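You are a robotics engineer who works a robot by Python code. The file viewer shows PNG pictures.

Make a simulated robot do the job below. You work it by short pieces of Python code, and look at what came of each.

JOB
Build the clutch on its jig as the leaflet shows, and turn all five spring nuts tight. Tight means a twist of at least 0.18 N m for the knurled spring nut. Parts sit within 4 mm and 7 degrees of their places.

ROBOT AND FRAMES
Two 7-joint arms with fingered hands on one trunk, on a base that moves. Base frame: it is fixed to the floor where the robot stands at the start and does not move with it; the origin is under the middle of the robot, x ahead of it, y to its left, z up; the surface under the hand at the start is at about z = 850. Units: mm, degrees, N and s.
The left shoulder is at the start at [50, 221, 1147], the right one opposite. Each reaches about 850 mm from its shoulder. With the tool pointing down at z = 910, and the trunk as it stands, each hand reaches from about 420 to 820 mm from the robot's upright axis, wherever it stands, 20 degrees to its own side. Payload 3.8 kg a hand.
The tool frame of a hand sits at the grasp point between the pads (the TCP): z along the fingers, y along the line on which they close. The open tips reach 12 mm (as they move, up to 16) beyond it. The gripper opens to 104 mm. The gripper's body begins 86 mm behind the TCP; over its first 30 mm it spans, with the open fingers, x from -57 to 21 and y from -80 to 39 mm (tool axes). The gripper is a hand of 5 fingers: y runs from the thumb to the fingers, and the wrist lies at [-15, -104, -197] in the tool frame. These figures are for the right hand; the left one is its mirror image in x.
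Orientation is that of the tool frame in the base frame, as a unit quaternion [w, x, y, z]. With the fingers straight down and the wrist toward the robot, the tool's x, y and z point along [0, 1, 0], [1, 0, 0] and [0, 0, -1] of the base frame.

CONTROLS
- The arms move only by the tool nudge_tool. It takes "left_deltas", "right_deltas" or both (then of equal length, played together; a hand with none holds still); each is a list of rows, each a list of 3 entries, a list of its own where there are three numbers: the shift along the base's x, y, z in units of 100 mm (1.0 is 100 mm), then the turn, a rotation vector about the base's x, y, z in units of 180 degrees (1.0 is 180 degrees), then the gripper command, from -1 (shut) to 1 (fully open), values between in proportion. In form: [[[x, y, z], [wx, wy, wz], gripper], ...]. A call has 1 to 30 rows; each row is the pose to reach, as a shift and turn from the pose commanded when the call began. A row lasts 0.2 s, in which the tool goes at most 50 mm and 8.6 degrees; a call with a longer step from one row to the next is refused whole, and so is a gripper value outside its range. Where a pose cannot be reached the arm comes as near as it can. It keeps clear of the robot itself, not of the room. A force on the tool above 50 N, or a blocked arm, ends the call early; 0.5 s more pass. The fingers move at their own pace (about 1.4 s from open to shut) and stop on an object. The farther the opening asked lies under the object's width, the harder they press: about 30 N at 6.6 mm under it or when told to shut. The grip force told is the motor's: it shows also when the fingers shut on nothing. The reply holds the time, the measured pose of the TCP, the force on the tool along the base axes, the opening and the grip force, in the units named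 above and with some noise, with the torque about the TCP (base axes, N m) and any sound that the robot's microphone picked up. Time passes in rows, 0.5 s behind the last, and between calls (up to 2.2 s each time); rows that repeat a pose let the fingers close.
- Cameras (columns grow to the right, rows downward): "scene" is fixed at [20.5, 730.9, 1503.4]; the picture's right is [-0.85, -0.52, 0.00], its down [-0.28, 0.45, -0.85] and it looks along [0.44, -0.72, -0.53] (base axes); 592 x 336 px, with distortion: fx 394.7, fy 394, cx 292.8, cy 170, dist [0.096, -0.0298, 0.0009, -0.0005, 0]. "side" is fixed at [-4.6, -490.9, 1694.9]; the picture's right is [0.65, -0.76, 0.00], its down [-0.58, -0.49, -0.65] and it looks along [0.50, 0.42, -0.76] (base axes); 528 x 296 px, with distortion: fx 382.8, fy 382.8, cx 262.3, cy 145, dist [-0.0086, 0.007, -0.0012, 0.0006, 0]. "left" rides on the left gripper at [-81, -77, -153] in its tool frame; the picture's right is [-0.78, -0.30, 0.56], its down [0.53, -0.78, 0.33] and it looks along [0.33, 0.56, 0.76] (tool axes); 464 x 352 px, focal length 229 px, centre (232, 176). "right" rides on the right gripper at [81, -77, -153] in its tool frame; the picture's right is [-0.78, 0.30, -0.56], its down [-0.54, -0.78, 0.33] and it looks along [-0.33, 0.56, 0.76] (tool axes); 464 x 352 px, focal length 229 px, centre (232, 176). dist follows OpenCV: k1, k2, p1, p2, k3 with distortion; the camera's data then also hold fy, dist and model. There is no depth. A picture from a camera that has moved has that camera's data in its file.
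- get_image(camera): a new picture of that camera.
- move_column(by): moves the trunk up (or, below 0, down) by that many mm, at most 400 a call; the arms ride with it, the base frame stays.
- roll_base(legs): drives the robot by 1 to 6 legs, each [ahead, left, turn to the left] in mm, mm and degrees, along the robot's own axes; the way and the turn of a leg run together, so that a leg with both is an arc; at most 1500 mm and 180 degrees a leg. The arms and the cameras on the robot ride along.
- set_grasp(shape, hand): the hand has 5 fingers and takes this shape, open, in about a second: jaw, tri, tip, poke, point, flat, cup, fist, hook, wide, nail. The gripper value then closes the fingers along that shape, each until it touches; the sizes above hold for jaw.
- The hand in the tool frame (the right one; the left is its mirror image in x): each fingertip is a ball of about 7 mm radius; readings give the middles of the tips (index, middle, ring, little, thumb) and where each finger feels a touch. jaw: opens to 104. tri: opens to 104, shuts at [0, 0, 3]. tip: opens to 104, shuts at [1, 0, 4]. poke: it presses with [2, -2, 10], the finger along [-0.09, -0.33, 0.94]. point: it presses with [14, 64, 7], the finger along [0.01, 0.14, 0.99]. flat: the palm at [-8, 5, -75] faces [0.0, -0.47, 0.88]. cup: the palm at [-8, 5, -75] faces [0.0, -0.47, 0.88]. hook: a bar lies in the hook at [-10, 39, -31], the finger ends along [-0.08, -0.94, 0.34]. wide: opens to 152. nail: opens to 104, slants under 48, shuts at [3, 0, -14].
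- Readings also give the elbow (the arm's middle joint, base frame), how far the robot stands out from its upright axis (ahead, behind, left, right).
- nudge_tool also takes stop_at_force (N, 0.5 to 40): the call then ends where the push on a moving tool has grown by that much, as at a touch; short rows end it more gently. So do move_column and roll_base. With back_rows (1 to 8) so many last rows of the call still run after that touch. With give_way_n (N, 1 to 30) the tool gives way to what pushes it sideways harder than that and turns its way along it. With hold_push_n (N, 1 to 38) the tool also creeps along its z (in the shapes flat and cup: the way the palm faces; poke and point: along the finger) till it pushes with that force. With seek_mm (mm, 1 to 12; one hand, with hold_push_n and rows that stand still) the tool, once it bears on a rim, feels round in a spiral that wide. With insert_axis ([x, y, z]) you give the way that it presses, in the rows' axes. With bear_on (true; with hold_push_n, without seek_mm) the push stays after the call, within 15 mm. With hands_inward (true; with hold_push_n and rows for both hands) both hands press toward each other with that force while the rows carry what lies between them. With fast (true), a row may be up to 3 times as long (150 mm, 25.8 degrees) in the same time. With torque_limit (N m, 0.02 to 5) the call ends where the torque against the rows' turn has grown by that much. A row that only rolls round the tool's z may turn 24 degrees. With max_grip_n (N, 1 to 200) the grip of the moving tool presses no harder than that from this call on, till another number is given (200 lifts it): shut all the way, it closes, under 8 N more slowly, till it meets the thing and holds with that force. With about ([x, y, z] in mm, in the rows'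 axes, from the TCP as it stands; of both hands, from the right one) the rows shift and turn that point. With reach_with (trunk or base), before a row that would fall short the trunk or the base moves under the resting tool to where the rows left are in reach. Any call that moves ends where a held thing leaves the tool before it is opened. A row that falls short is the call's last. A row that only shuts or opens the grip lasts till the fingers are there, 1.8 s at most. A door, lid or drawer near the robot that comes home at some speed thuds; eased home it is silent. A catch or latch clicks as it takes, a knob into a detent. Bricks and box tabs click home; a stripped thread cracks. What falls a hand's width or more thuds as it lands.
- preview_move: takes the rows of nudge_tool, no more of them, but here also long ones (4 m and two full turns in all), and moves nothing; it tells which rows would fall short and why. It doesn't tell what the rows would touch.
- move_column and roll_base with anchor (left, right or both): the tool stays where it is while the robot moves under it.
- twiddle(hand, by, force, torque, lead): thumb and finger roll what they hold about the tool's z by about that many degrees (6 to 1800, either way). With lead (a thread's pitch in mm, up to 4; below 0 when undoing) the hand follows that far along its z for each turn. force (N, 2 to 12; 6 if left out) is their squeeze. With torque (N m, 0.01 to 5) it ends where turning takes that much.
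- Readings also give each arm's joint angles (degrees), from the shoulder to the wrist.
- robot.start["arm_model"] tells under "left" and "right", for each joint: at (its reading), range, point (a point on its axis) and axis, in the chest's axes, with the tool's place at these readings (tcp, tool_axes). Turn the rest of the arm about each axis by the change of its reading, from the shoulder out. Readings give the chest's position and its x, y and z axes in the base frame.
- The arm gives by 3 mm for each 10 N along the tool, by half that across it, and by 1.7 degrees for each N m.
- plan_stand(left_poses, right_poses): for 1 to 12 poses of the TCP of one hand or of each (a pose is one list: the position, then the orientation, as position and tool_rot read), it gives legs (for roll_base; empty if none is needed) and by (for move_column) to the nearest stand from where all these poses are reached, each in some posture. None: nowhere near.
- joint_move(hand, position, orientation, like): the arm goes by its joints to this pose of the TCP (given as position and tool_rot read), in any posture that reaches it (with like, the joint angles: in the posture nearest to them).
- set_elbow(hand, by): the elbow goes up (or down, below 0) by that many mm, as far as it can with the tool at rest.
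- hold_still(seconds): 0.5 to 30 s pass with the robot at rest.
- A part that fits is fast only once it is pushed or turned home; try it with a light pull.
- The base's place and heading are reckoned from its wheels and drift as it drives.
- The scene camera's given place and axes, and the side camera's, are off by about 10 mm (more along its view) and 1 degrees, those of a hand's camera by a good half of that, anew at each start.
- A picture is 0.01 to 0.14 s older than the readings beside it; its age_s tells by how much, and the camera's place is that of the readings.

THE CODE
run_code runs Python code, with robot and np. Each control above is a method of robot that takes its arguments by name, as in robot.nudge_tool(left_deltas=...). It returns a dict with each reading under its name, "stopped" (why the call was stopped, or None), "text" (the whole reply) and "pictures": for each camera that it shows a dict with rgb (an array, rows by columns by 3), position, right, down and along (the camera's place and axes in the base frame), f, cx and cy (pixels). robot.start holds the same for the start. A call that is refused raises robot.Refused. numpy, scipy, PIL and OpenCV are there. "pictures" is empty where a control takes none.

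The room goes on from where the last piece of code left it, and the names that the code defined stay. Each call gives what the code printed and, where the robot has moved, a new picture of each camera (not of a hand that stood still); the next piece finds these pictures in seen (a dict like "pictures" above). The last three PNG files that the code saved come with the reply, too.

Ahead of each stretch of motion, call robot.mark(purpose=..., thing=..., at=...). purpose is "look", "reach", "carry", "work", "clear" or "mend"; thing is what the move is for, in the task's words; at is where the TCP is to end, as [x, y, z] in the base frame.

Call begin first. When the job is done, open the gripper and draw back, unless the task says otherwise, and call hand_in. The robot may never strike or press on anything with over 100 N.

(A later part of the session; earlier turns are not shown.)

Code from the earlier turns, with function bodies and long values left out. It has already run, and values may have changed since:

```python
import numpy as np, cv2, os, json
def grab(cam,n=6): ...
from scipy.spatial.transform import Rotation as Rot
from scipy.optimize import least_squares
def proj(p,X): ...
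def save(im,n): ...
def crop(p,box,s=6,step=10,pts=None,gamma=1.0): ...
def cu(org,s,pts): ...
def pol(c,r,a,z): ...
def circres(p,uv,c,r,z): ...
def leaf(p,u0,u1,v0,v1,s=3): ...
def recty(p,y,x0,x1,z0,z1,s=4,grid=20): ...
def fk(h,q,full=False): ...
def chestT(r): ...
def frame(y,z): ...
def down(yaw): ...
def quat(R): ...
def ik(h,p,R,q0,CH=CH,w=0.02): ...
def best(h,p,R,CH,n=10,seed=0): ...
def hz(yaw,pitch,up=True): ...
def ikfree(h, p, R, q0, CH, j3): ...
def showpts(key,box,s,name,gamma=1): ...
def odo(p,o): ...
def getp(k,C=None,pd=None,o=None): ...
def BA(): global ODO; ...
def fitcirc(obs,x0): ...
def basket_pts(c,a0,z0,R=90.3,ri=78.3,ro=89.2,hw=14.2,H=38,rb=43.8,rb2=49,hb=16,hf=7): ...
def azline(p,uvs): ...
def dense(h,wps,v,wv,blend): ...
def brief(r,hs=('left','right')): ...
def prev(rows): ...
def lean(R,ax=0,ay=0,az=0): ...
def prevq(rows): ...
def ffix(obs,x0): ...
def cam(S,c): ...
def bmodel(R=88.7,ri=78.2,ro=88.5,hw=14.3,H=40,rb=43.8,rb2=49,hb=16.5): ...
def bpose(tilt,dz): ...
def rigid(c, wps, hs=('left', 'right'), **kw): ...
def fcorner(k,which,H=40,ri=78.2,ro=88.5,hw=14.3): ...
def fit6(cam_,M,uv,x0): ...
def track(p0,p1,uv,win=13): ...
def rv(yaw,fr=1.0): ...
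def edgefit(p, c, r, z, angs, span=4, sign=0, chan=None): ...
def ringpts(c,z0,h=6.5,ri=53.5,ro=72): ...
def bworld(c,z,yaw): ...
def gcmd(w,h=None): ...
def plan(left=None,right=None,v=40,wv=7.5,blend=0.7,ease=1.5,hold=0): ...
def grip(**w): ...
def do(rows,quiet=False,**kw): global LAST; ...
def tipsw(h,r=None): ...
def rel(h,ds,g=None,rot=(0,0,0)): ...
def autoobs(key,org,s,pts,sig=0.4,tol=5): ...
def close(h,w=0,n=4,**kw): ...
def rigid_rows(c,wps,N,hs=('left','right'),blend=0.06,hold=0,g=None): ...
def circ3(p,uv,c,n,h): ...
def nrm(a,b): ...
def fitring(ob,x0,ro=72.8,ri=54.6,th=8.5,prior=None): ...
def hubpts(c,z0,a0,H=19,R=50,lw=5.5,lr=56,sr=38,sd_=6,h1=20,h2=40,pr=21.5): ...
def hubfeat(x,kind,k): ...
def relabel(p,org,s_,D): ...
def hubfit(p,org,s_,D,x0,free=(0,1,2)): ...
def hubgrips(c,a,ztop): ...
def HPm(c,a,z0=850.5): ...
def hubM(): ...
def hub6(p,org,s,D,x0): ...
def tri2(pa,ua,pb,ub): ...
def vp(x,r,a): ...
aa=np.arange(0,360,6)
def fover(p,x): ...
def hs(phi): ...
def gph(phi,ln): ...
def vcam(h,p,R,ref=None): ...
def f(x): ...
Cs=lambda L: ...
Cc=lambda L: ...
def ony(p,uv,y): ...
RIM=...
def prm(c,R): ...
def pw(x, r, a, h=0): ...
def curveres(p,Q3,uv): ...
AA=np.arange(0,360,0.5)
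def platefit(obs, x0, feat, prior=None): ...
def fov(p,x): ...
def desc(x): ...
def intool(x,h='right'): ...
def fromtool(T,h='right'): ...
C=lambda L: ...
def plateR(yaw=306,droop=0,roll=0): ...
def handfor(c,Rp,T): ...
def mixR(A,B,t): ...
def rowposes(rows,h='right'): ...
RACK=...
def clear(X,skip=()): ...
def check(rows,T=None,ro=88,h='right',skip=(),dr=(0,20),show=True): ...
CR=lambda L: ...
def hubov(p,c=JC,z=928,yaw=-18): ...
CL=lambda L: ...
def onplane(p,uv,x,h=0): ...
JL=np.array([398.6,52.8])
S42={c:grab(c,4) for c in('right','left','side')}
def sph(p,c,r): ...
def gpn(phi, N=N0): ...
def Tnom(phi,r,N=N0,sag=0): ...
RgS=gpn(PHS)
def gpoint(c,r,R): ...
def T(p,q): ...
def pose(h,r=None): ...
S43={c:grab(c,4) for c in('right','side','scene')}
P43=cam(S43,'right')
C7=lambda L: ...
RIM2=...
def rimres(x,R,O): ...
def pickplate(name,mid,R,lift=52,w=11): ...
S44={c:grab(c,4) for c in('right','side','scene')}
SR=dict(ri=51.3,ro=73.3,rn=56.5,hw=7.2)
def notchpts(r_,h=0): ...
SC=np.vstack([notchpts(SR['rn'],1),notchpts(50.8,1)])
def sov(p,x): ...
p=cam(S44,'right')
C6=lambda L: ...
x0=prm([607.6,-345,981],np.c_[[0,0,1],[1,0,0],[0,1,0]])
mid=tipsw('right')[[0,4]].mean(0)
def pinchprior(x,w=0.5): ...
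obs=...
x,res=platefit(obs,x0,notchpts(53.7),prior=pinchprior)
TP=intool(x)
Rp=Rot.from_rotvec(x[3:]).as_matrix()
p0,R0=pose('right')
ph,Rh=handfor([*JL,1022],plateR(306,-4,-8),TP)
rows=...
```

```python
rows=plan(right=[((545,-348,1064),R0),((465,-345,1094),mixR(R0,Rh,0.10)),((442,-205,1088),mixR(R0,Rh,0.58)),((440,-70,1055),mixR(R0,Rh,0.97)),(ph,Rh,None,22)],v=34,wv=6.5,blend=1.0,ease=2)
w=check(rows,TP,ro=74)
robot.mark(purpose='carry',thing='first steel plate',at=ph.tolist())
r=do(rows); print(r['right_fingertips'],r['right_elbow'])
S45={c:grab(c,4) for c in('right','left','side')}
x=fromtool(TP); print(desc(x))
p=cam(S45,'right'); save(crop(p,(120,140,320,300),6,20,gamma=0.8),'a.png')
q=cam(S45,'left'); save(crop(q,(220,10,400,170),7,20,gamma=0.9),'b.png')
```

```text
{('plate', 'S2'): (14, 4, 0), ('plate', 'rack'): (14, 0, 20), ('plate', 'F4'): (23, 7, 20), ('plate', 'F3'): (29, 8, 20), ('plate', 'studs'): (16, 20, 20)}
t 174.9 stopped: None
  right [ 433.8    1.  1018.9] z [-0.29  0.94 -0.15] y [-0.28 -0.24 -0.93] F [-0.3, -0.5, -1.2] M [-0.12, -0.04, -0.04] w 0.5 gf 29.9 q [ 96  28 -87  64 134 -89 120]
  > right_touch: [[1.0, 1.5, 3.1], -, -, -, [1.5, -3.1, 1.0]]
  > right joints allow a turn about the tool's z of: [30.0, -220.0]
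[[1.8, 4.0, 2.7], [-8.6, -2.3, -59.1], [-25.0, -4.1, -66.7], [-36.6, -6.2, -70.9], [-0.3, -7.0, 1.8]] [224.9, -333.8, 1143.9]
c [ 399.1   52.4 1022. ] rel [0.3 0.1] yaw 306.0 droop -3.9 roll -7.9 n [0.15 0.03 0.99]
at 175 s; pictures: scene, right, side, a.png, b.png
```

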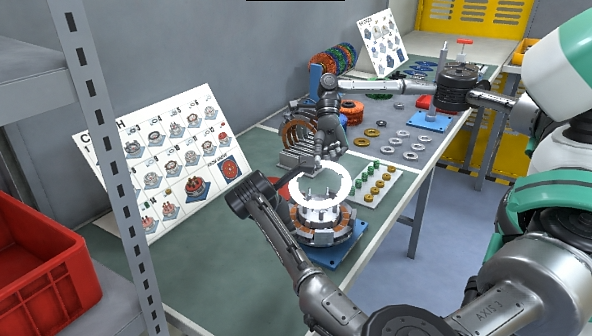

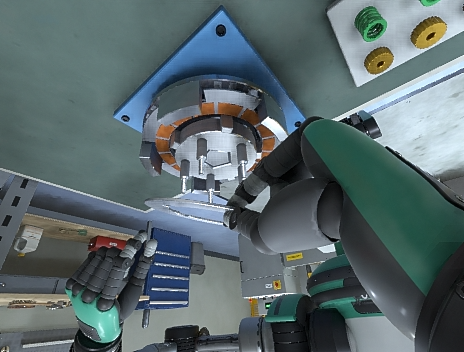

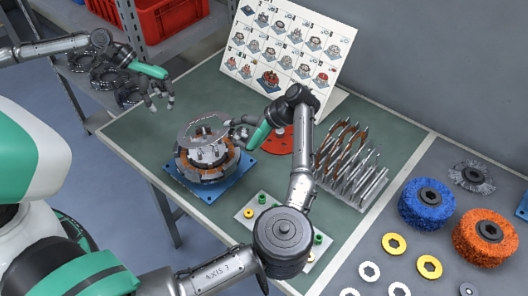

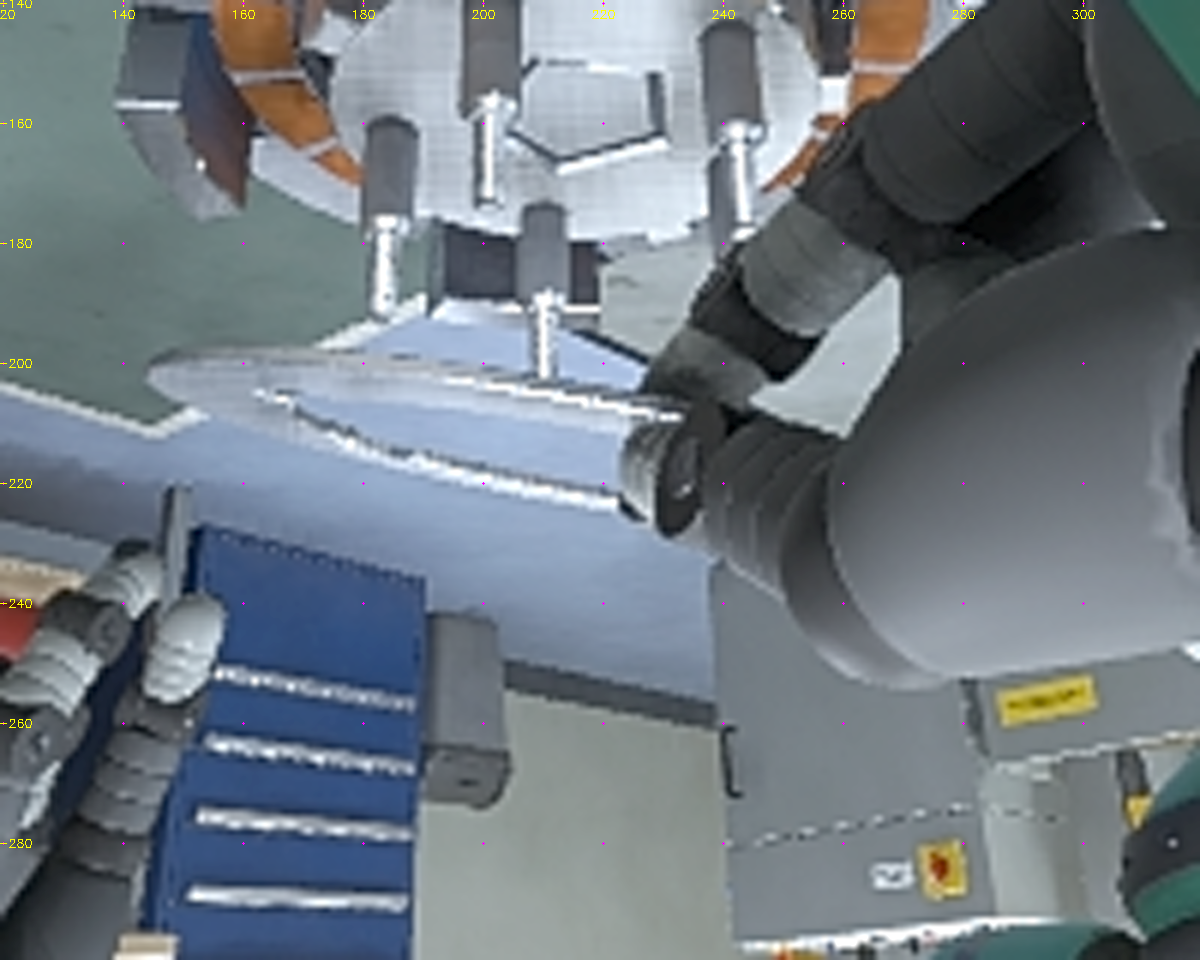

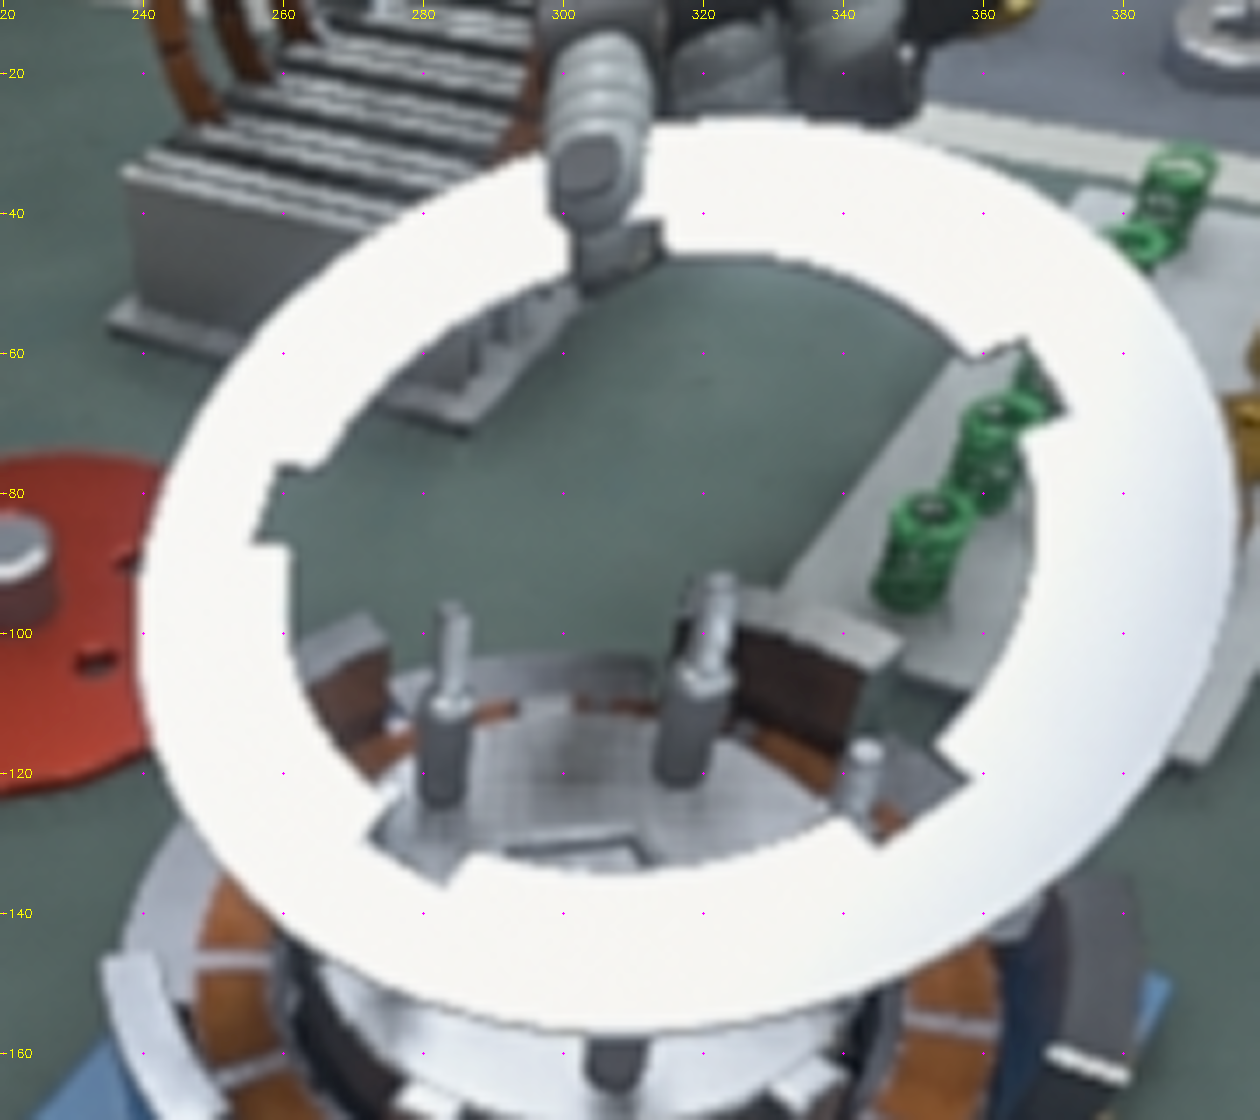

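```python
q=cam(S45,'left'); p=cam(S45,'right'); CL=lambda L:cu((220,10),7,L); CR=lambda L:cu((120,140),6,L)
x0=prm([402,48,1003],plateR(306,18,-10))
mid=tipsw('right')[[0,4]].mean(0)
obs=[(q,(73.3,1),CL([(138,600),(200,405),(400,208),(760,116),(1000,165),(1200,370),(1235,520),(1150,780),(950,950),(330,950),(180,790)]))]
cs=CL([(277,464),(251,544),(364,837),(443,887),(880,848),(972,779),(1069,412),(1027,336),(663,218)])
x,res=platefit(obs,x0,SC,prior=lambda x:np.r_[pinchprior(x),(mid-x[:3])@Rot.from_rotvec(x[3:]).as_matrix()[:,0]-61]); print(desc(x),res)
obs+=[(q,'c',cs)]
x,res=platefit(obs,x,notchpts(SR['rn'],1)); print(desc(x),res)
Y=onplane(q,cs,x,1); ang=np.arctan2(Y[:,1],Y[:,0]); k=np.round(ang/np.radians(72))*np.radians(72); print(np.round(np.c_[Y[:,0]*np.cos(k)+Y[:,1]*np.sin(k),-Y[:,0]*np.sin(k)+Y[:,1]*np.cos(k)],1).tolist())
Y=onplane(q,CL([(290,620),(330,725),(600,871),(750,852),(1000,655),(1035,520),(800,258),(450,325)]),x,1); print(np.round(np.hypot(Y[:,0],Y[:,1]),1))
Rp=Rot.from_rotvec(x[3:]).as_matrix(); print('tips in plate',np.round((tipsw('right')[[0,4]]-x[:3])@Rp,1)); TP=intool(x); print(np.round(TP[0],1),np.round(TP[1],2))
save(crop(p,(120,140,320,300),6,20,gamma=0.8,pts=sov(p,x)),'a.png')
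```

```text
c [ 401.2   51.8 1001.5] rel [ 2.4 -0.5] yaw 304.6 droop 17.9 roll -6.8 n [-0.07  0.32  0.94] [ 0.2  0.   0.  -0.4  0.6 -0.2 -0.   0.3  0.   0.   0.  -0.  -0.3  0.2]
c [ 401.2   52.4 1001.5] rel [2.4 0.1] yaw 302.8 droop 17.7 roll -7.0 n [-0.06  0.32  0.94] [ 0.2  0.4  0.7  0.   0.7 -0.4 -0.2  0.3 -0.  -0.5 -0.4  0.  -0.6 -0.3 -0.5 -0.   0.4  0.8 -0.  -0.1 -0.  -0.  -0.   0.1  0.2 -0.9 -0.2  0.2 -1.1]
[[56.3, -6.5], [55.9, 7.7], [56.2, -7.4], [56.9, 6.5], [56.6, -7.1], [56.5, 7.2], [56.5, -7.0], [57.1, 6.6], [55.2, -6.9]]
[49.8 49.2 50.2 50.3 50.3 50.4 50.2 49.8]
tips in plate [[60.1  1.2 -5.8]
 [63.2  1.7  5. ]]
[-12.2  13.1  60.7] [[ 0.19  0.94 -0.29]
 [-0.24 -0.25 -0.94]
 [-0.95  0.24  0.18]]
at 175 s; pictures: a.png
```

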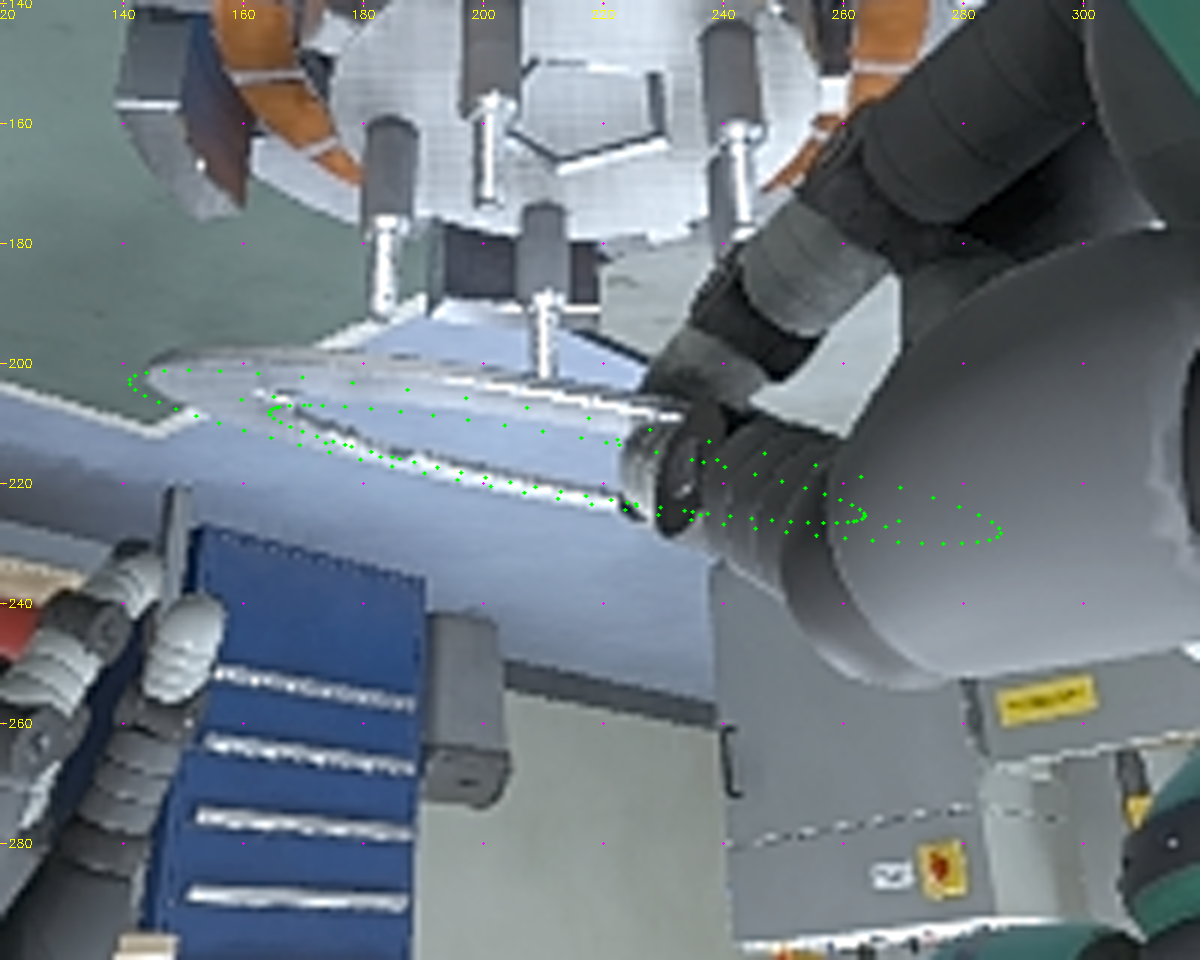

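```python
SR['ri']=50.6
IDX=np.array([[1.5,5,3,7],[1,17,-6.5,7.5],[3,31,-28,8.5],[7,30,-75,10]],float)
def idxpts(w=0):
    P=IDX.copy(); P[:,1]+=np.array([1,0.75,0.4,0])*max(0,(w+2)/2 if w>0 else 0)
    return np.vstack([P[i]+(P[i+1]-P[i])*t for i in range(3) for t in np.linspace(0,1,12)])
def minz(pxy,R,w,ztop,rt=88.6):
    P=idxpts(w); X=P[:,:3]@R.T; d=np.maximum(np.hypot(X[:,0]+pxy[0]-JL[0],X[:,1]+pxy[1]-JL[1])-rt,0); ok=d<P[:,3]
    return (ztop+np.sqrt(P[ok,3]**2-d[ok]**2)-X[ok,2]).max() if ok.any() else 0
FAR=np.array([np.cos(np.radians(126)),np.sin(np.radians(126))])
for dr in(8,10,12,14):
    ph,Rh=handfor([*JL,910+73.3*np.sin(np.radians(dr))],plateR(306,dr),TP); print(dr,np.round(ph,1),round(minz(ph,Rh,0,909),1),np.round(Rh[:,2],2))
p1,R1=handfor([*(JL+1.0*FAR),988],plateR(306,12),TP); p2,R2=handfor([*(JL+1.0*FAR),948],plateR(306,12),TP)
rows=plan(right=[(p1,R1,None,14),(p2,R2,None,14)],wv=5,blend=0.6,ease=2)
check(rows); prevq(rows)
robot.mark(purpose='carry',thing='first steel plate',at=p2.tolist())
r=do(rows); print(r['right_fingertips'])
S46={c:grab(c,4) for c in('right','left')}
x=fromtool(TP); print(desc(x))
q=cam(S46,'left'); save(crop(q,(220,65,400,225),7,20,gamma=0.9),'b.png')
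```

```text
8 [435.5   1.8 927.1] 949.3 [-0.37  0.93  0.04]
10 [435.3   2.  931.8] 948.4 [-0.37  0.93  0.01]
12 [435.1   2.3 936.5] 947.5 [-0.37  0.93 -0.03]
14 [434.9   2.7 941.1] 946.4 [-0.37  0.93 -0.06]
{('hand', 'studs'): (7, 6, 13), ('hand', 'basket'): (-8, 6, 6), ('hand', 'F2'): (20, 6, 2)}
[7] ['every row is in reach']
t 176.7 stopped: None
  right [434.1   3.7 959. ] z [-0.37  0.93 -0.03] y [-0.22 -0.11 -0.97] F [0.2, -0.3, -1.8] M [-0.09, -0.06, -0.04] w 0.5 gf 30.0 q [ 88  26 -87  58 136 -87 104]
  > right_touch: [[1.2, -0.1, 4.2], -, -, -, [0.8, -1.8, 1.5]]
  > right joints allow a turn about the tool's z of: [20.0, -180.0]
[[1.8, 4.0, 2.7], [-8.6, -2.3, -59.1], [-25.0, -4.1, -66.7], [-36.6, -6.2, -70.9], [-0.3, -7.0, 1.8]]
c [397.8  54.4 947.7] rel [-1.   2.1] yaw 305.7 droop 12.0 roll -0.0 n [-0.12  0.17  0.98]
at 177 s; pictures: scene, right, side, b.png
```

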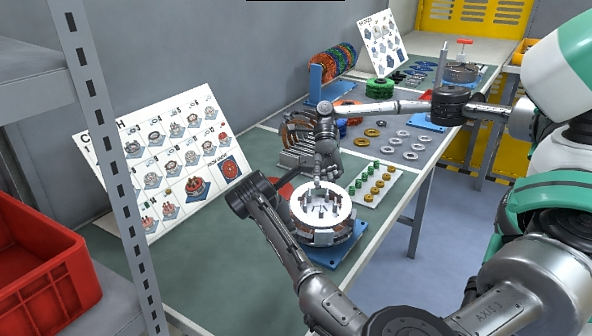

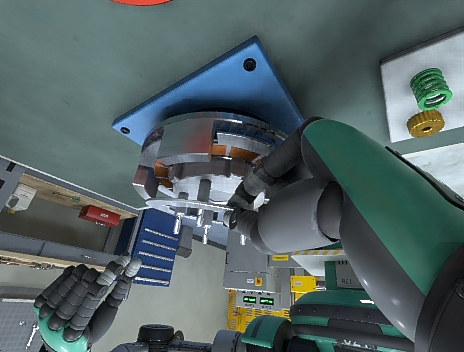

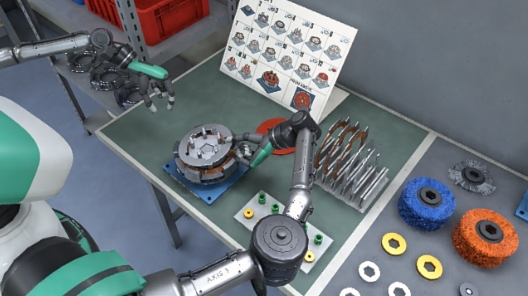

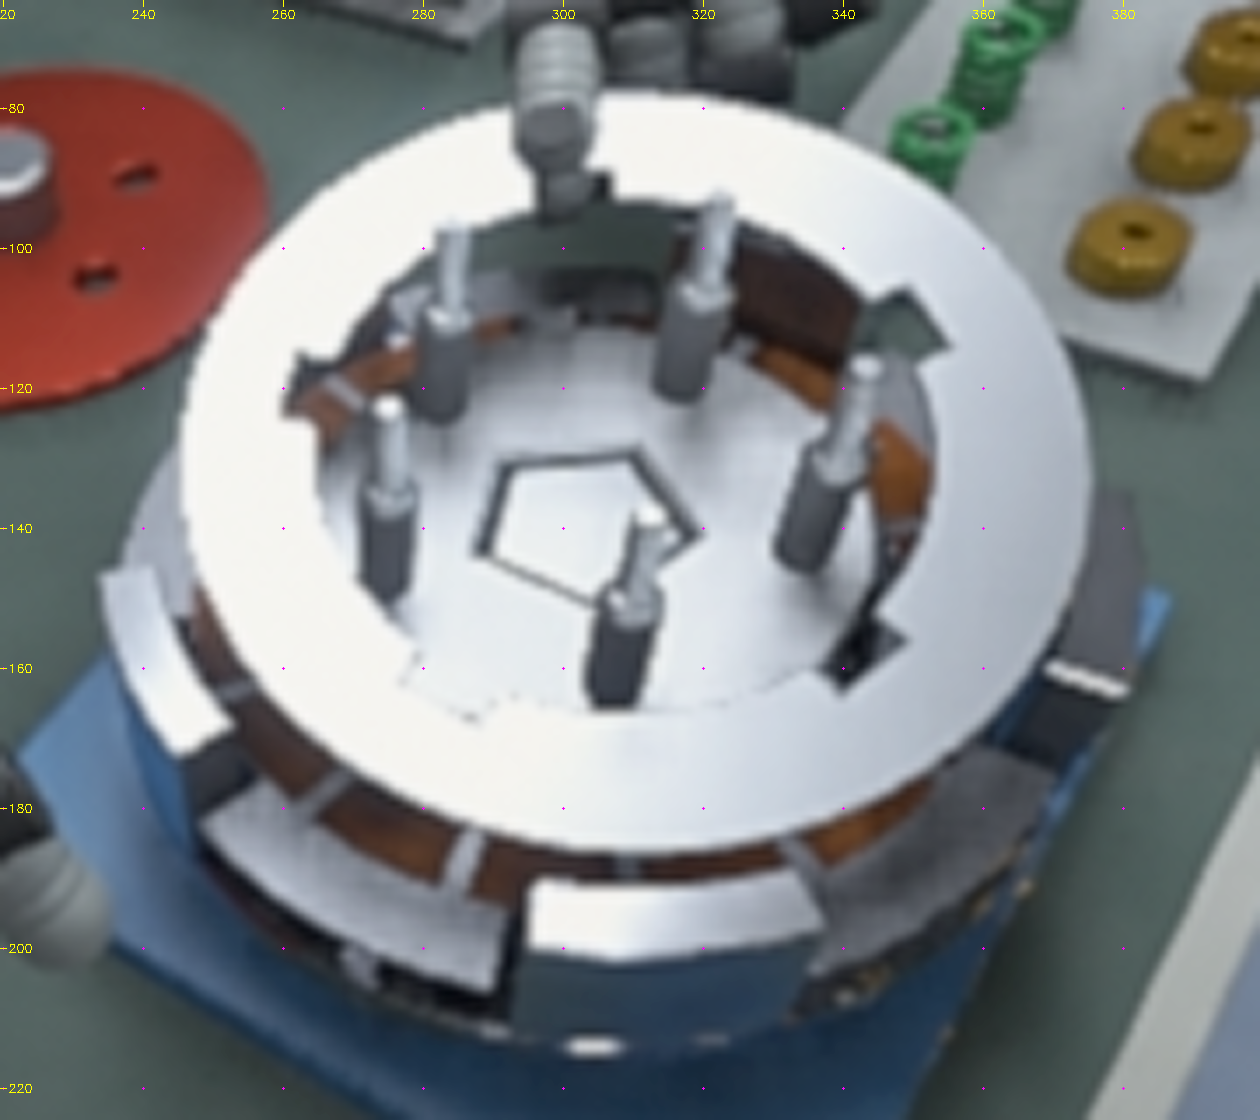

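```python
q=cam(S46,'left'); p=cam(S46,'right'); CL=lambda L:cu((220,65),7,L)
mid=tipsw('right')[[0,4]].mean(0)
obs=[(q,(73.3,1),CL([(181,430),(215,305),(380,148),(620,91),(900,165),(1050,325),(1092,480),(1040,660),(880,800),(620,852),(380,798),(230,640)])),(q,'c',CL([(298,352),(281,414),(400,684),(478,720),(842,692),(910,639),(951,349),(908,288),(612,171)]))]
x,res=platefit(obs,fromtool(TP),notchpts(SR['rn'],1)); print(desc(x),res)
Rp=Rot.from_rotvec(x[3:]).as_matrix(); print('tips in plate',np.round((tipsw('right')[[0,4]]-x[:3])@Rp,1))
save(crop(p,(125,140,265,260),9,20,gamma=0.8,pts=np.vstack([sov(p,x),hubov(p,JL)])),'a.png')
q2=cam(S42,'left'); save(crop(q2,(250,100,360,190),11,20,gamma=1.3),'b.png')
```

```text
c [396.4  54.2 950. ] rel [-2.4  1.9] yaw 306.7 droop 11.8 roll -0.1 n [-0.12  0.16  0.98] [-0.2  0.6  0.5  0.2  0.4 -0.2 -0.1  0.2  0.1 -0.1  1.9 -0.  -0.4 -0.5 -0.9  0.4  0.1 -0.4  0.3  0.5 -0.1  0.7 -0.1  0.3  0.2  0.1 -0.1 -0.5 -0.1 -1. ]
tips in plate [[60.4  1.4 -7.9]
 [63.5  1.9  2.9]]
at 177 s; pictures: a.png, b.png
```

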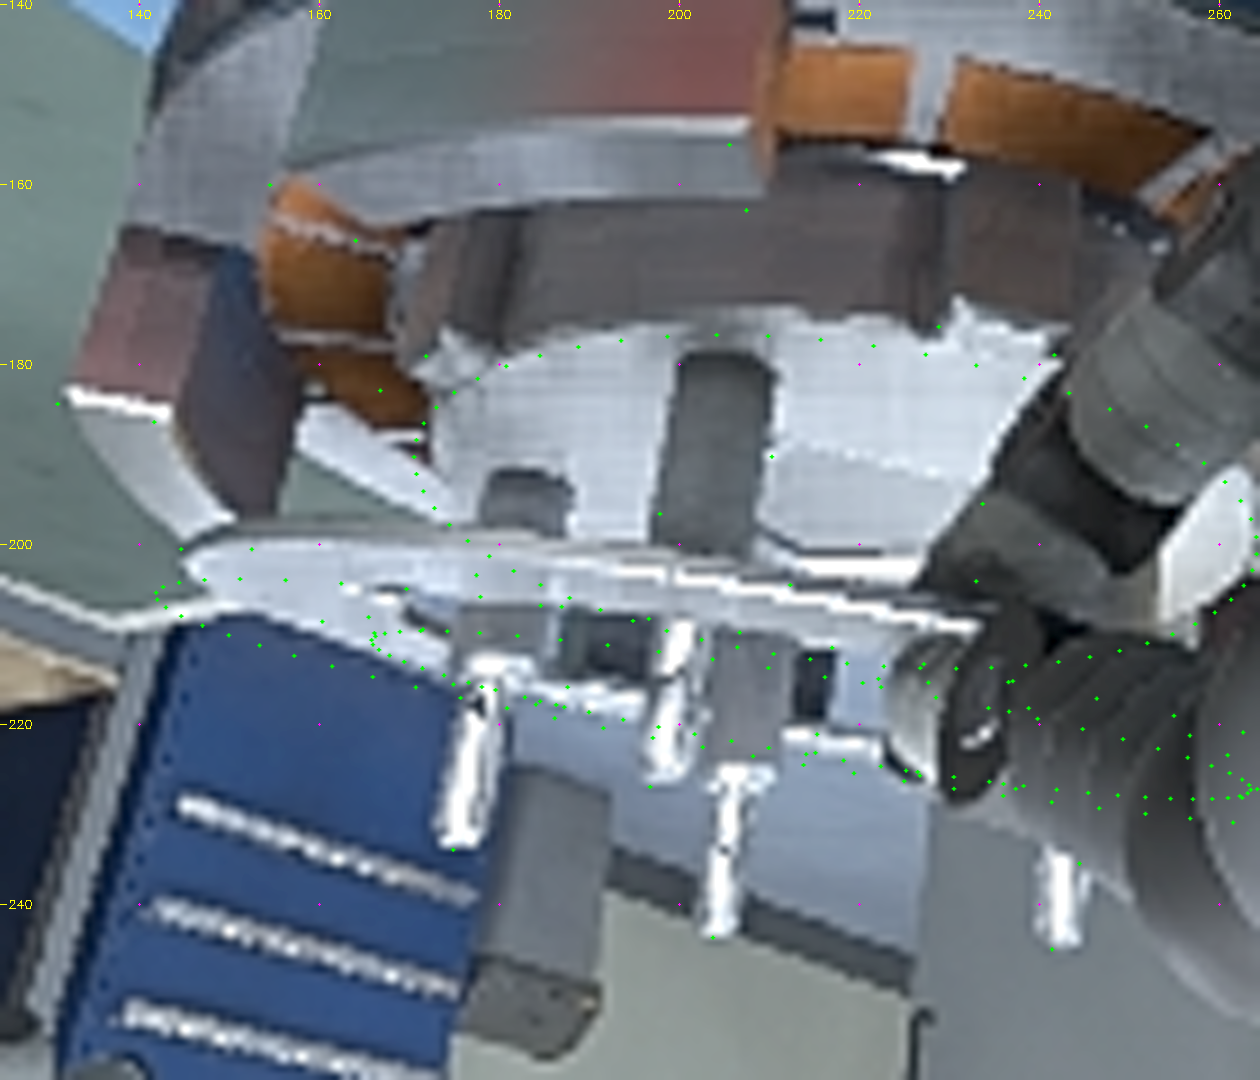

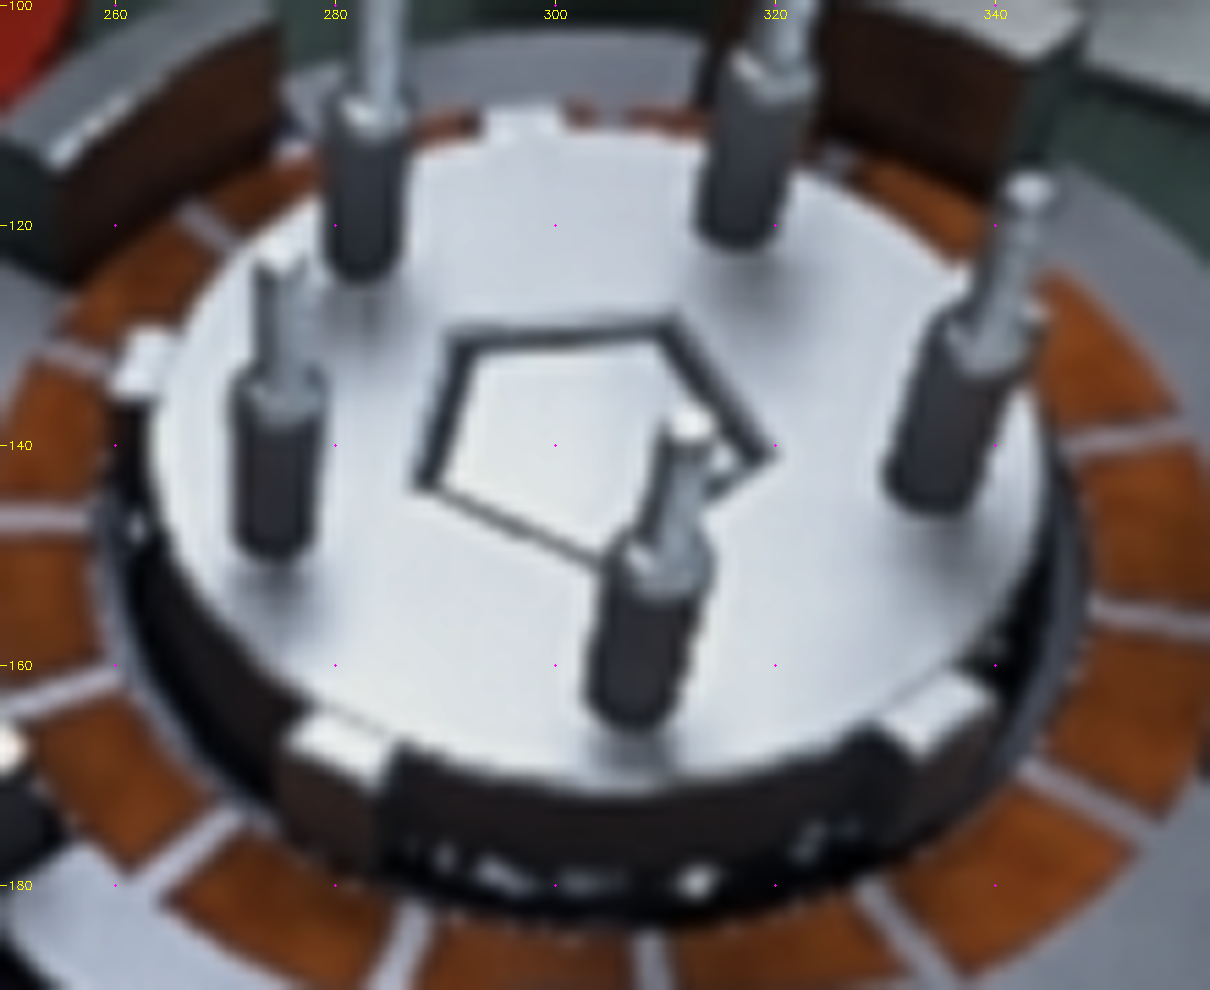

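```python
C11=lambda L:cu((250,100),11,L)
def hubl(x): 
    a=np.radians(x[3]+72*np.arange(5)); return np.array([[x[0]+x[5]*np.cos(t)-s*x[6]*np.sin(t),x[1]+x[5]*np.sin(t)+s*x[6]*np.cos(t),x[2]] for t in a for s in(-1,1)])
lug=C11([(285,745),(374,783),(921,755),(997,705),(480,108),(560,103),(138,328),(108,397)]); rim=C11([(152,430),(180,545),(260,668),(450,758),(620,792),(800,758),(985,620),(1043,460),(900,225),(640,128),(430,155),(230,262)]); pen=C11([(447,325),(675,314),(778,453),(410,488)])
x0=np.array([398.6,52.8,928,18,49.5,54.7,5.5]); near=lambda P,uv:np.argmin(np.linalg.norm(P[None]-uv[:,None],axis=2),axis=1)
il=near(proj(q2,hubl(x0)),lug); ip=near(proj(q2,pol(x0,21.3,54+72*np.arange(5),928)),pen)
for zz in(926.5,928):
    def f(x): return np.r_[(proj(q2,hubl(x)[il])-lug).ravel(),curveres(q2,pol(x,x[4],AA,x[2]),rim),(proj(q2,pol(x,21.3,x[3]+36+72*np.arange(5),x[2])[ip])-pen).ravel(),10*(x[2]-zz)]
    s=least_squares(f,x0,loss='soft_l1'); print(np.round(s.x,2),np.round(np.abs(s.fun).max(),1))
def steelfit(q,rimuv,cs,x0,mid,dz=0.0):
    F=notchpts(SR['rn'],1); lab=near(proj(q,Rot.from_rotvec(x0[3:]).apply(F)+x0[:3]),cs)
    def f(x):
        R=Rot.from_rotvec(x[3:6]).as_matrix(); m=(mid-x[:3])@R
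        return np.r_[curveres(q,pw(x,x[6],AA,1),rimuv),(proj(q,(F[lab]*[x[7],x[7],1])@R.T+x[:3])-cs).ravel(),3*(m[2]-dz),0.3*(x[6]-73.5)]
    s=least_squares(f,np.r_[x0,73.5,1],loss='soft_l1',x_scale=[1,1,1,.01,.01,.01,1,.01]); print(desc(s.x),'ro,scale',np.round(s.x[6:],3),'res',np.round(np.abs(s.fun).max(),1)); return s.x[:6]
x=steelfit(q,obs[0][2],obs[1][2],x,mid,-0.3)
print(np.round(proj(q,[[399,52,970]])-proj(q2,[[399,52,970]]),2))
save(crop(p,(125,140,265,260),9,20,gamma=0.8,pts=np.vstack([sov(p,x)])),'a.png')
```

```text
[400.11  52.54 926.5   17.74  49.4   54.97   5.31] 0.7
[399.63  53.8  928.    17.74  49.08  54.61   5.28] 0.7
c [397.   52.6 948.2] rel [-1.8  0.3] yaw 306.7 droop 11.7 roll -0.2 n [-0.12  0.16  0.98] ro,scale [74.16  1.  ] res 1.6
[[0.17 0.05]]
at 177 s; pictures: a.png
```

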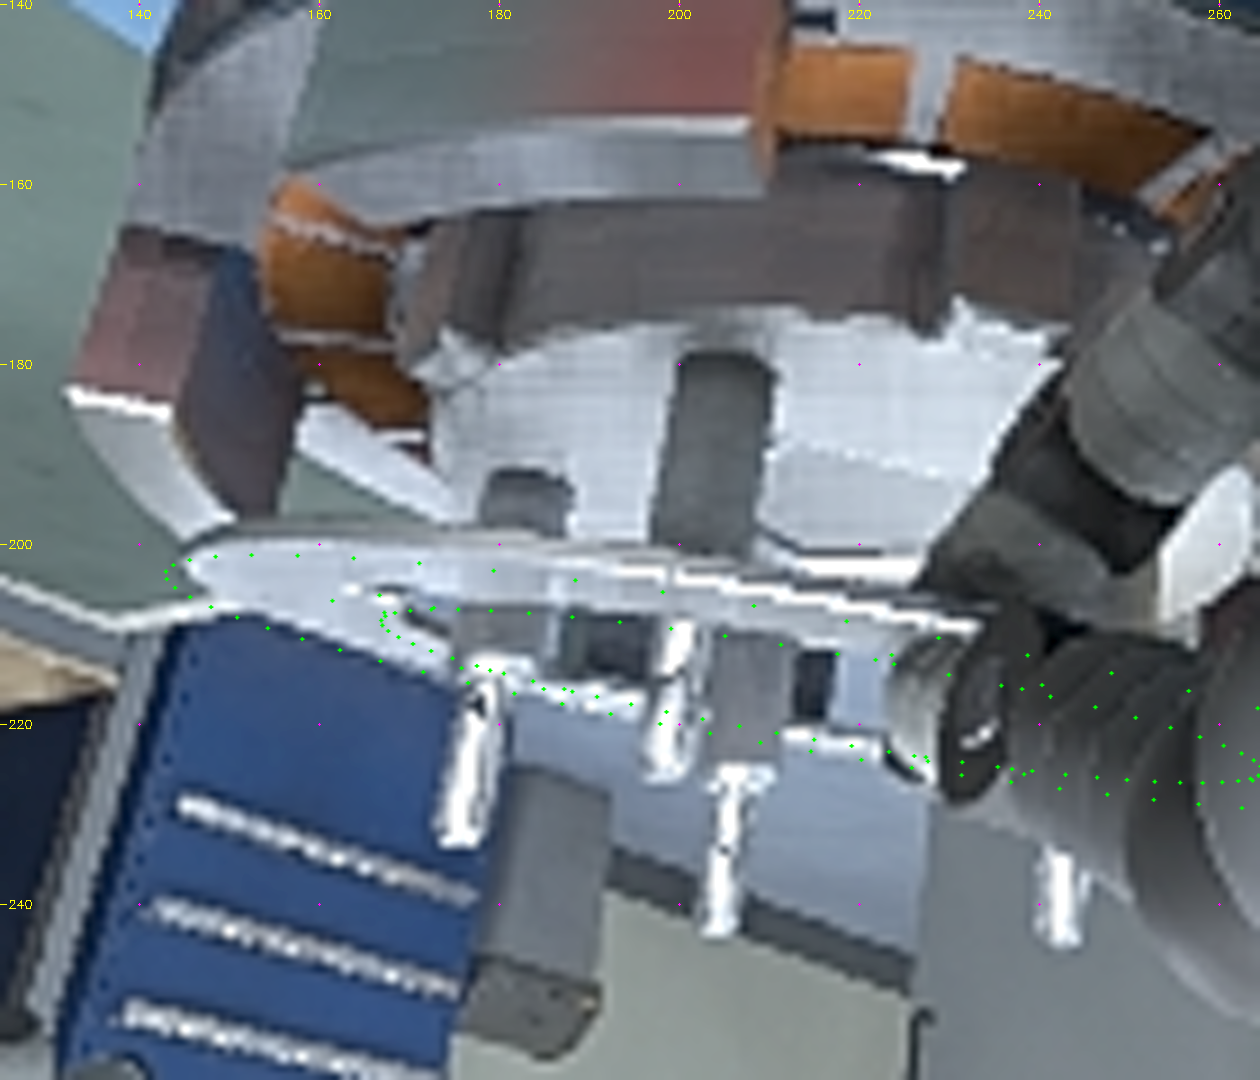

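```python
JL=np.array([399.6,53.6]); YW=305.7
def landpath(x,ztop,ri,ro,th,numax=38,tau0=None,marg=1.0):
    T_=intool(x); p0,R0=pose('right'); mt=R0.T@(tipsw('right')[[0,4]].mean(0)-p0)
    Rp=Rot.from_rotvec(x[3:]).as_matrix(); m=(p0+R0@mt-x[:3])@Rp
    tau0=np.degrees(np.arcsin(Rp[2,0])) if tau0 is None else tau0; W=[]; zf=ztop+th/2
    def at(nu,z):
        Rh=plateR(YW,nu)@T_[1].T
        tau=min(nu,np.degrees(np.arcsin(np.clip((z-zf)/(m[0]+ro),-1,1))))
        c=JL+FAR*ri*(1-np.cos(np.radians(tau))); pin=np.r_[c,0]+plateR(YW,tau)@[m[0],m[1],0]; pin[2]=z
        return pin-Rh@mt,Rh,tau
    z0=(p0+R0@mt)[2]
    def zlim(nu):
        p,Rh,tau=at(nu,940); return minz(p,Rh,0,ztop)+(Rh@mt)[2]+marg
    zl=lambda nu: max(zlim(nu),zf+14)
    W.append(at(tau0,z0-3)); zland=zf+(m[0]+ro)*np.sin(np.radians(tau0))
    W.append(at(tau0,max(zl(tau0)+0.5,zland)))
    for nu in np.linspace(tau0,numax,6)[1:]: W.append(at(nu,zl(nu)))
    for p,Rh,tau in W: print(np.round(p,1),round(tau,1),np.round(Rh[:,2],2))
    return W
W=landpath(x,909,50.6,73.5,2.2)
rows=plan(right=[(W[0][0],W[0][1],None,3)]+[(p_,R_,None,5) for p_,R_,t_ in W[1:]],wv=4.5,blend=0.3,ease=1)
check(rows); prevq(rows)
```

```text
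[435.2   5.  956. ] 11.7 [-0.35  0.94 -0.03]
[435.2   5.  949.1] 11.7 [-0.35  0.94 -0.03]
[434.1   6.5 945.9] 15.9 [-0.35  0.93 -0.11]
[434.6   5.7 942.4] 14.3 [-0.34  0.92 -0.2 ]
[435.1   5.  938.6] 12.5 [-0.33  0.9  -0.29]
[435.5   4.5 935.3] 11.0 [-0.31  0.88 -0.37]
[435.8   4.1 932.3] 9.6 [-0.29  0.85 -0.45]
{('hand', 'F2'): (16, 2, 2), ('hand', 'basket'): (-8, 9, 8), ('hand', 'studs'): (5, 9, 14)}
[10] ['every row is in reach']
at 177 s; pictures: scene, side
```

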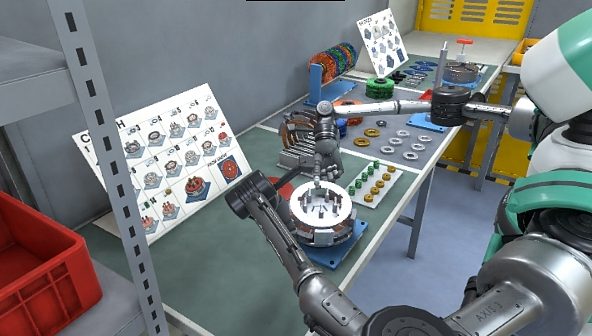

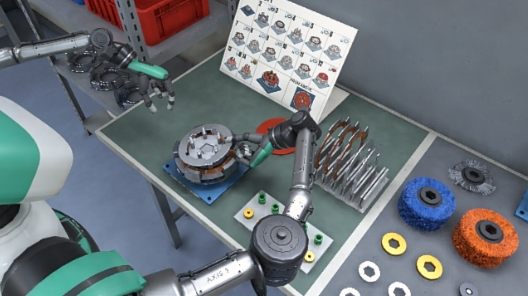

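```python
robot.mark(purpose='carry',thing='first steel plate',at=W[-1][0].tolist())
r=do(rows,stop_at_force=6); print(r['right_fingertips'])
S47={c:grab(c,4) for c in('right','left')}
q=cam(S47,'left'); save(crop(q,(220,65,400,225),7,20,gamma=1.2),'b.png')
p=cam(S47,'right'); save(crop(p,(125,150,285,280),7,20,gamma=0.8),'a.png')
```

```text
t 179.2 stopped: stopped in row 10 (right hand): the force on the tool changed by as much as was asked; the commanded pose now lies on the row's line, as far along as the tool got
  right [435.7   2.9 937.6] z [-0.31  0.87 -0.39] y [-0.   -0.41 -0.91] F [1.4, -0.7, 2.8] M [0.04, -0.03, 0.03] w 0.4 gf 30.3 q [ 97  28 -94  71 121 -78 114]
  > right_touch: [[0.2, 1.3, 3.8], -, -, -, [1.6, -2.5, 3.2]]
  > right joints allow a turn about the tool's z of: [40.0, -190.0]
  > stopped in row 10 (right hand): the force on the tool changed by as much as was asked; the commanded pose now lies on the row's line, as far along as the tool got
[[1.8, 4.0, 2.7], [-8.6, -2.3, -59.1], [-25.0, -4.1, -66.7], [-36.6, -6.2, -70.9], [1.9, -5.7, 1.8]]
at 179 s; pictures: scene, right, side, b.png, a.png
```

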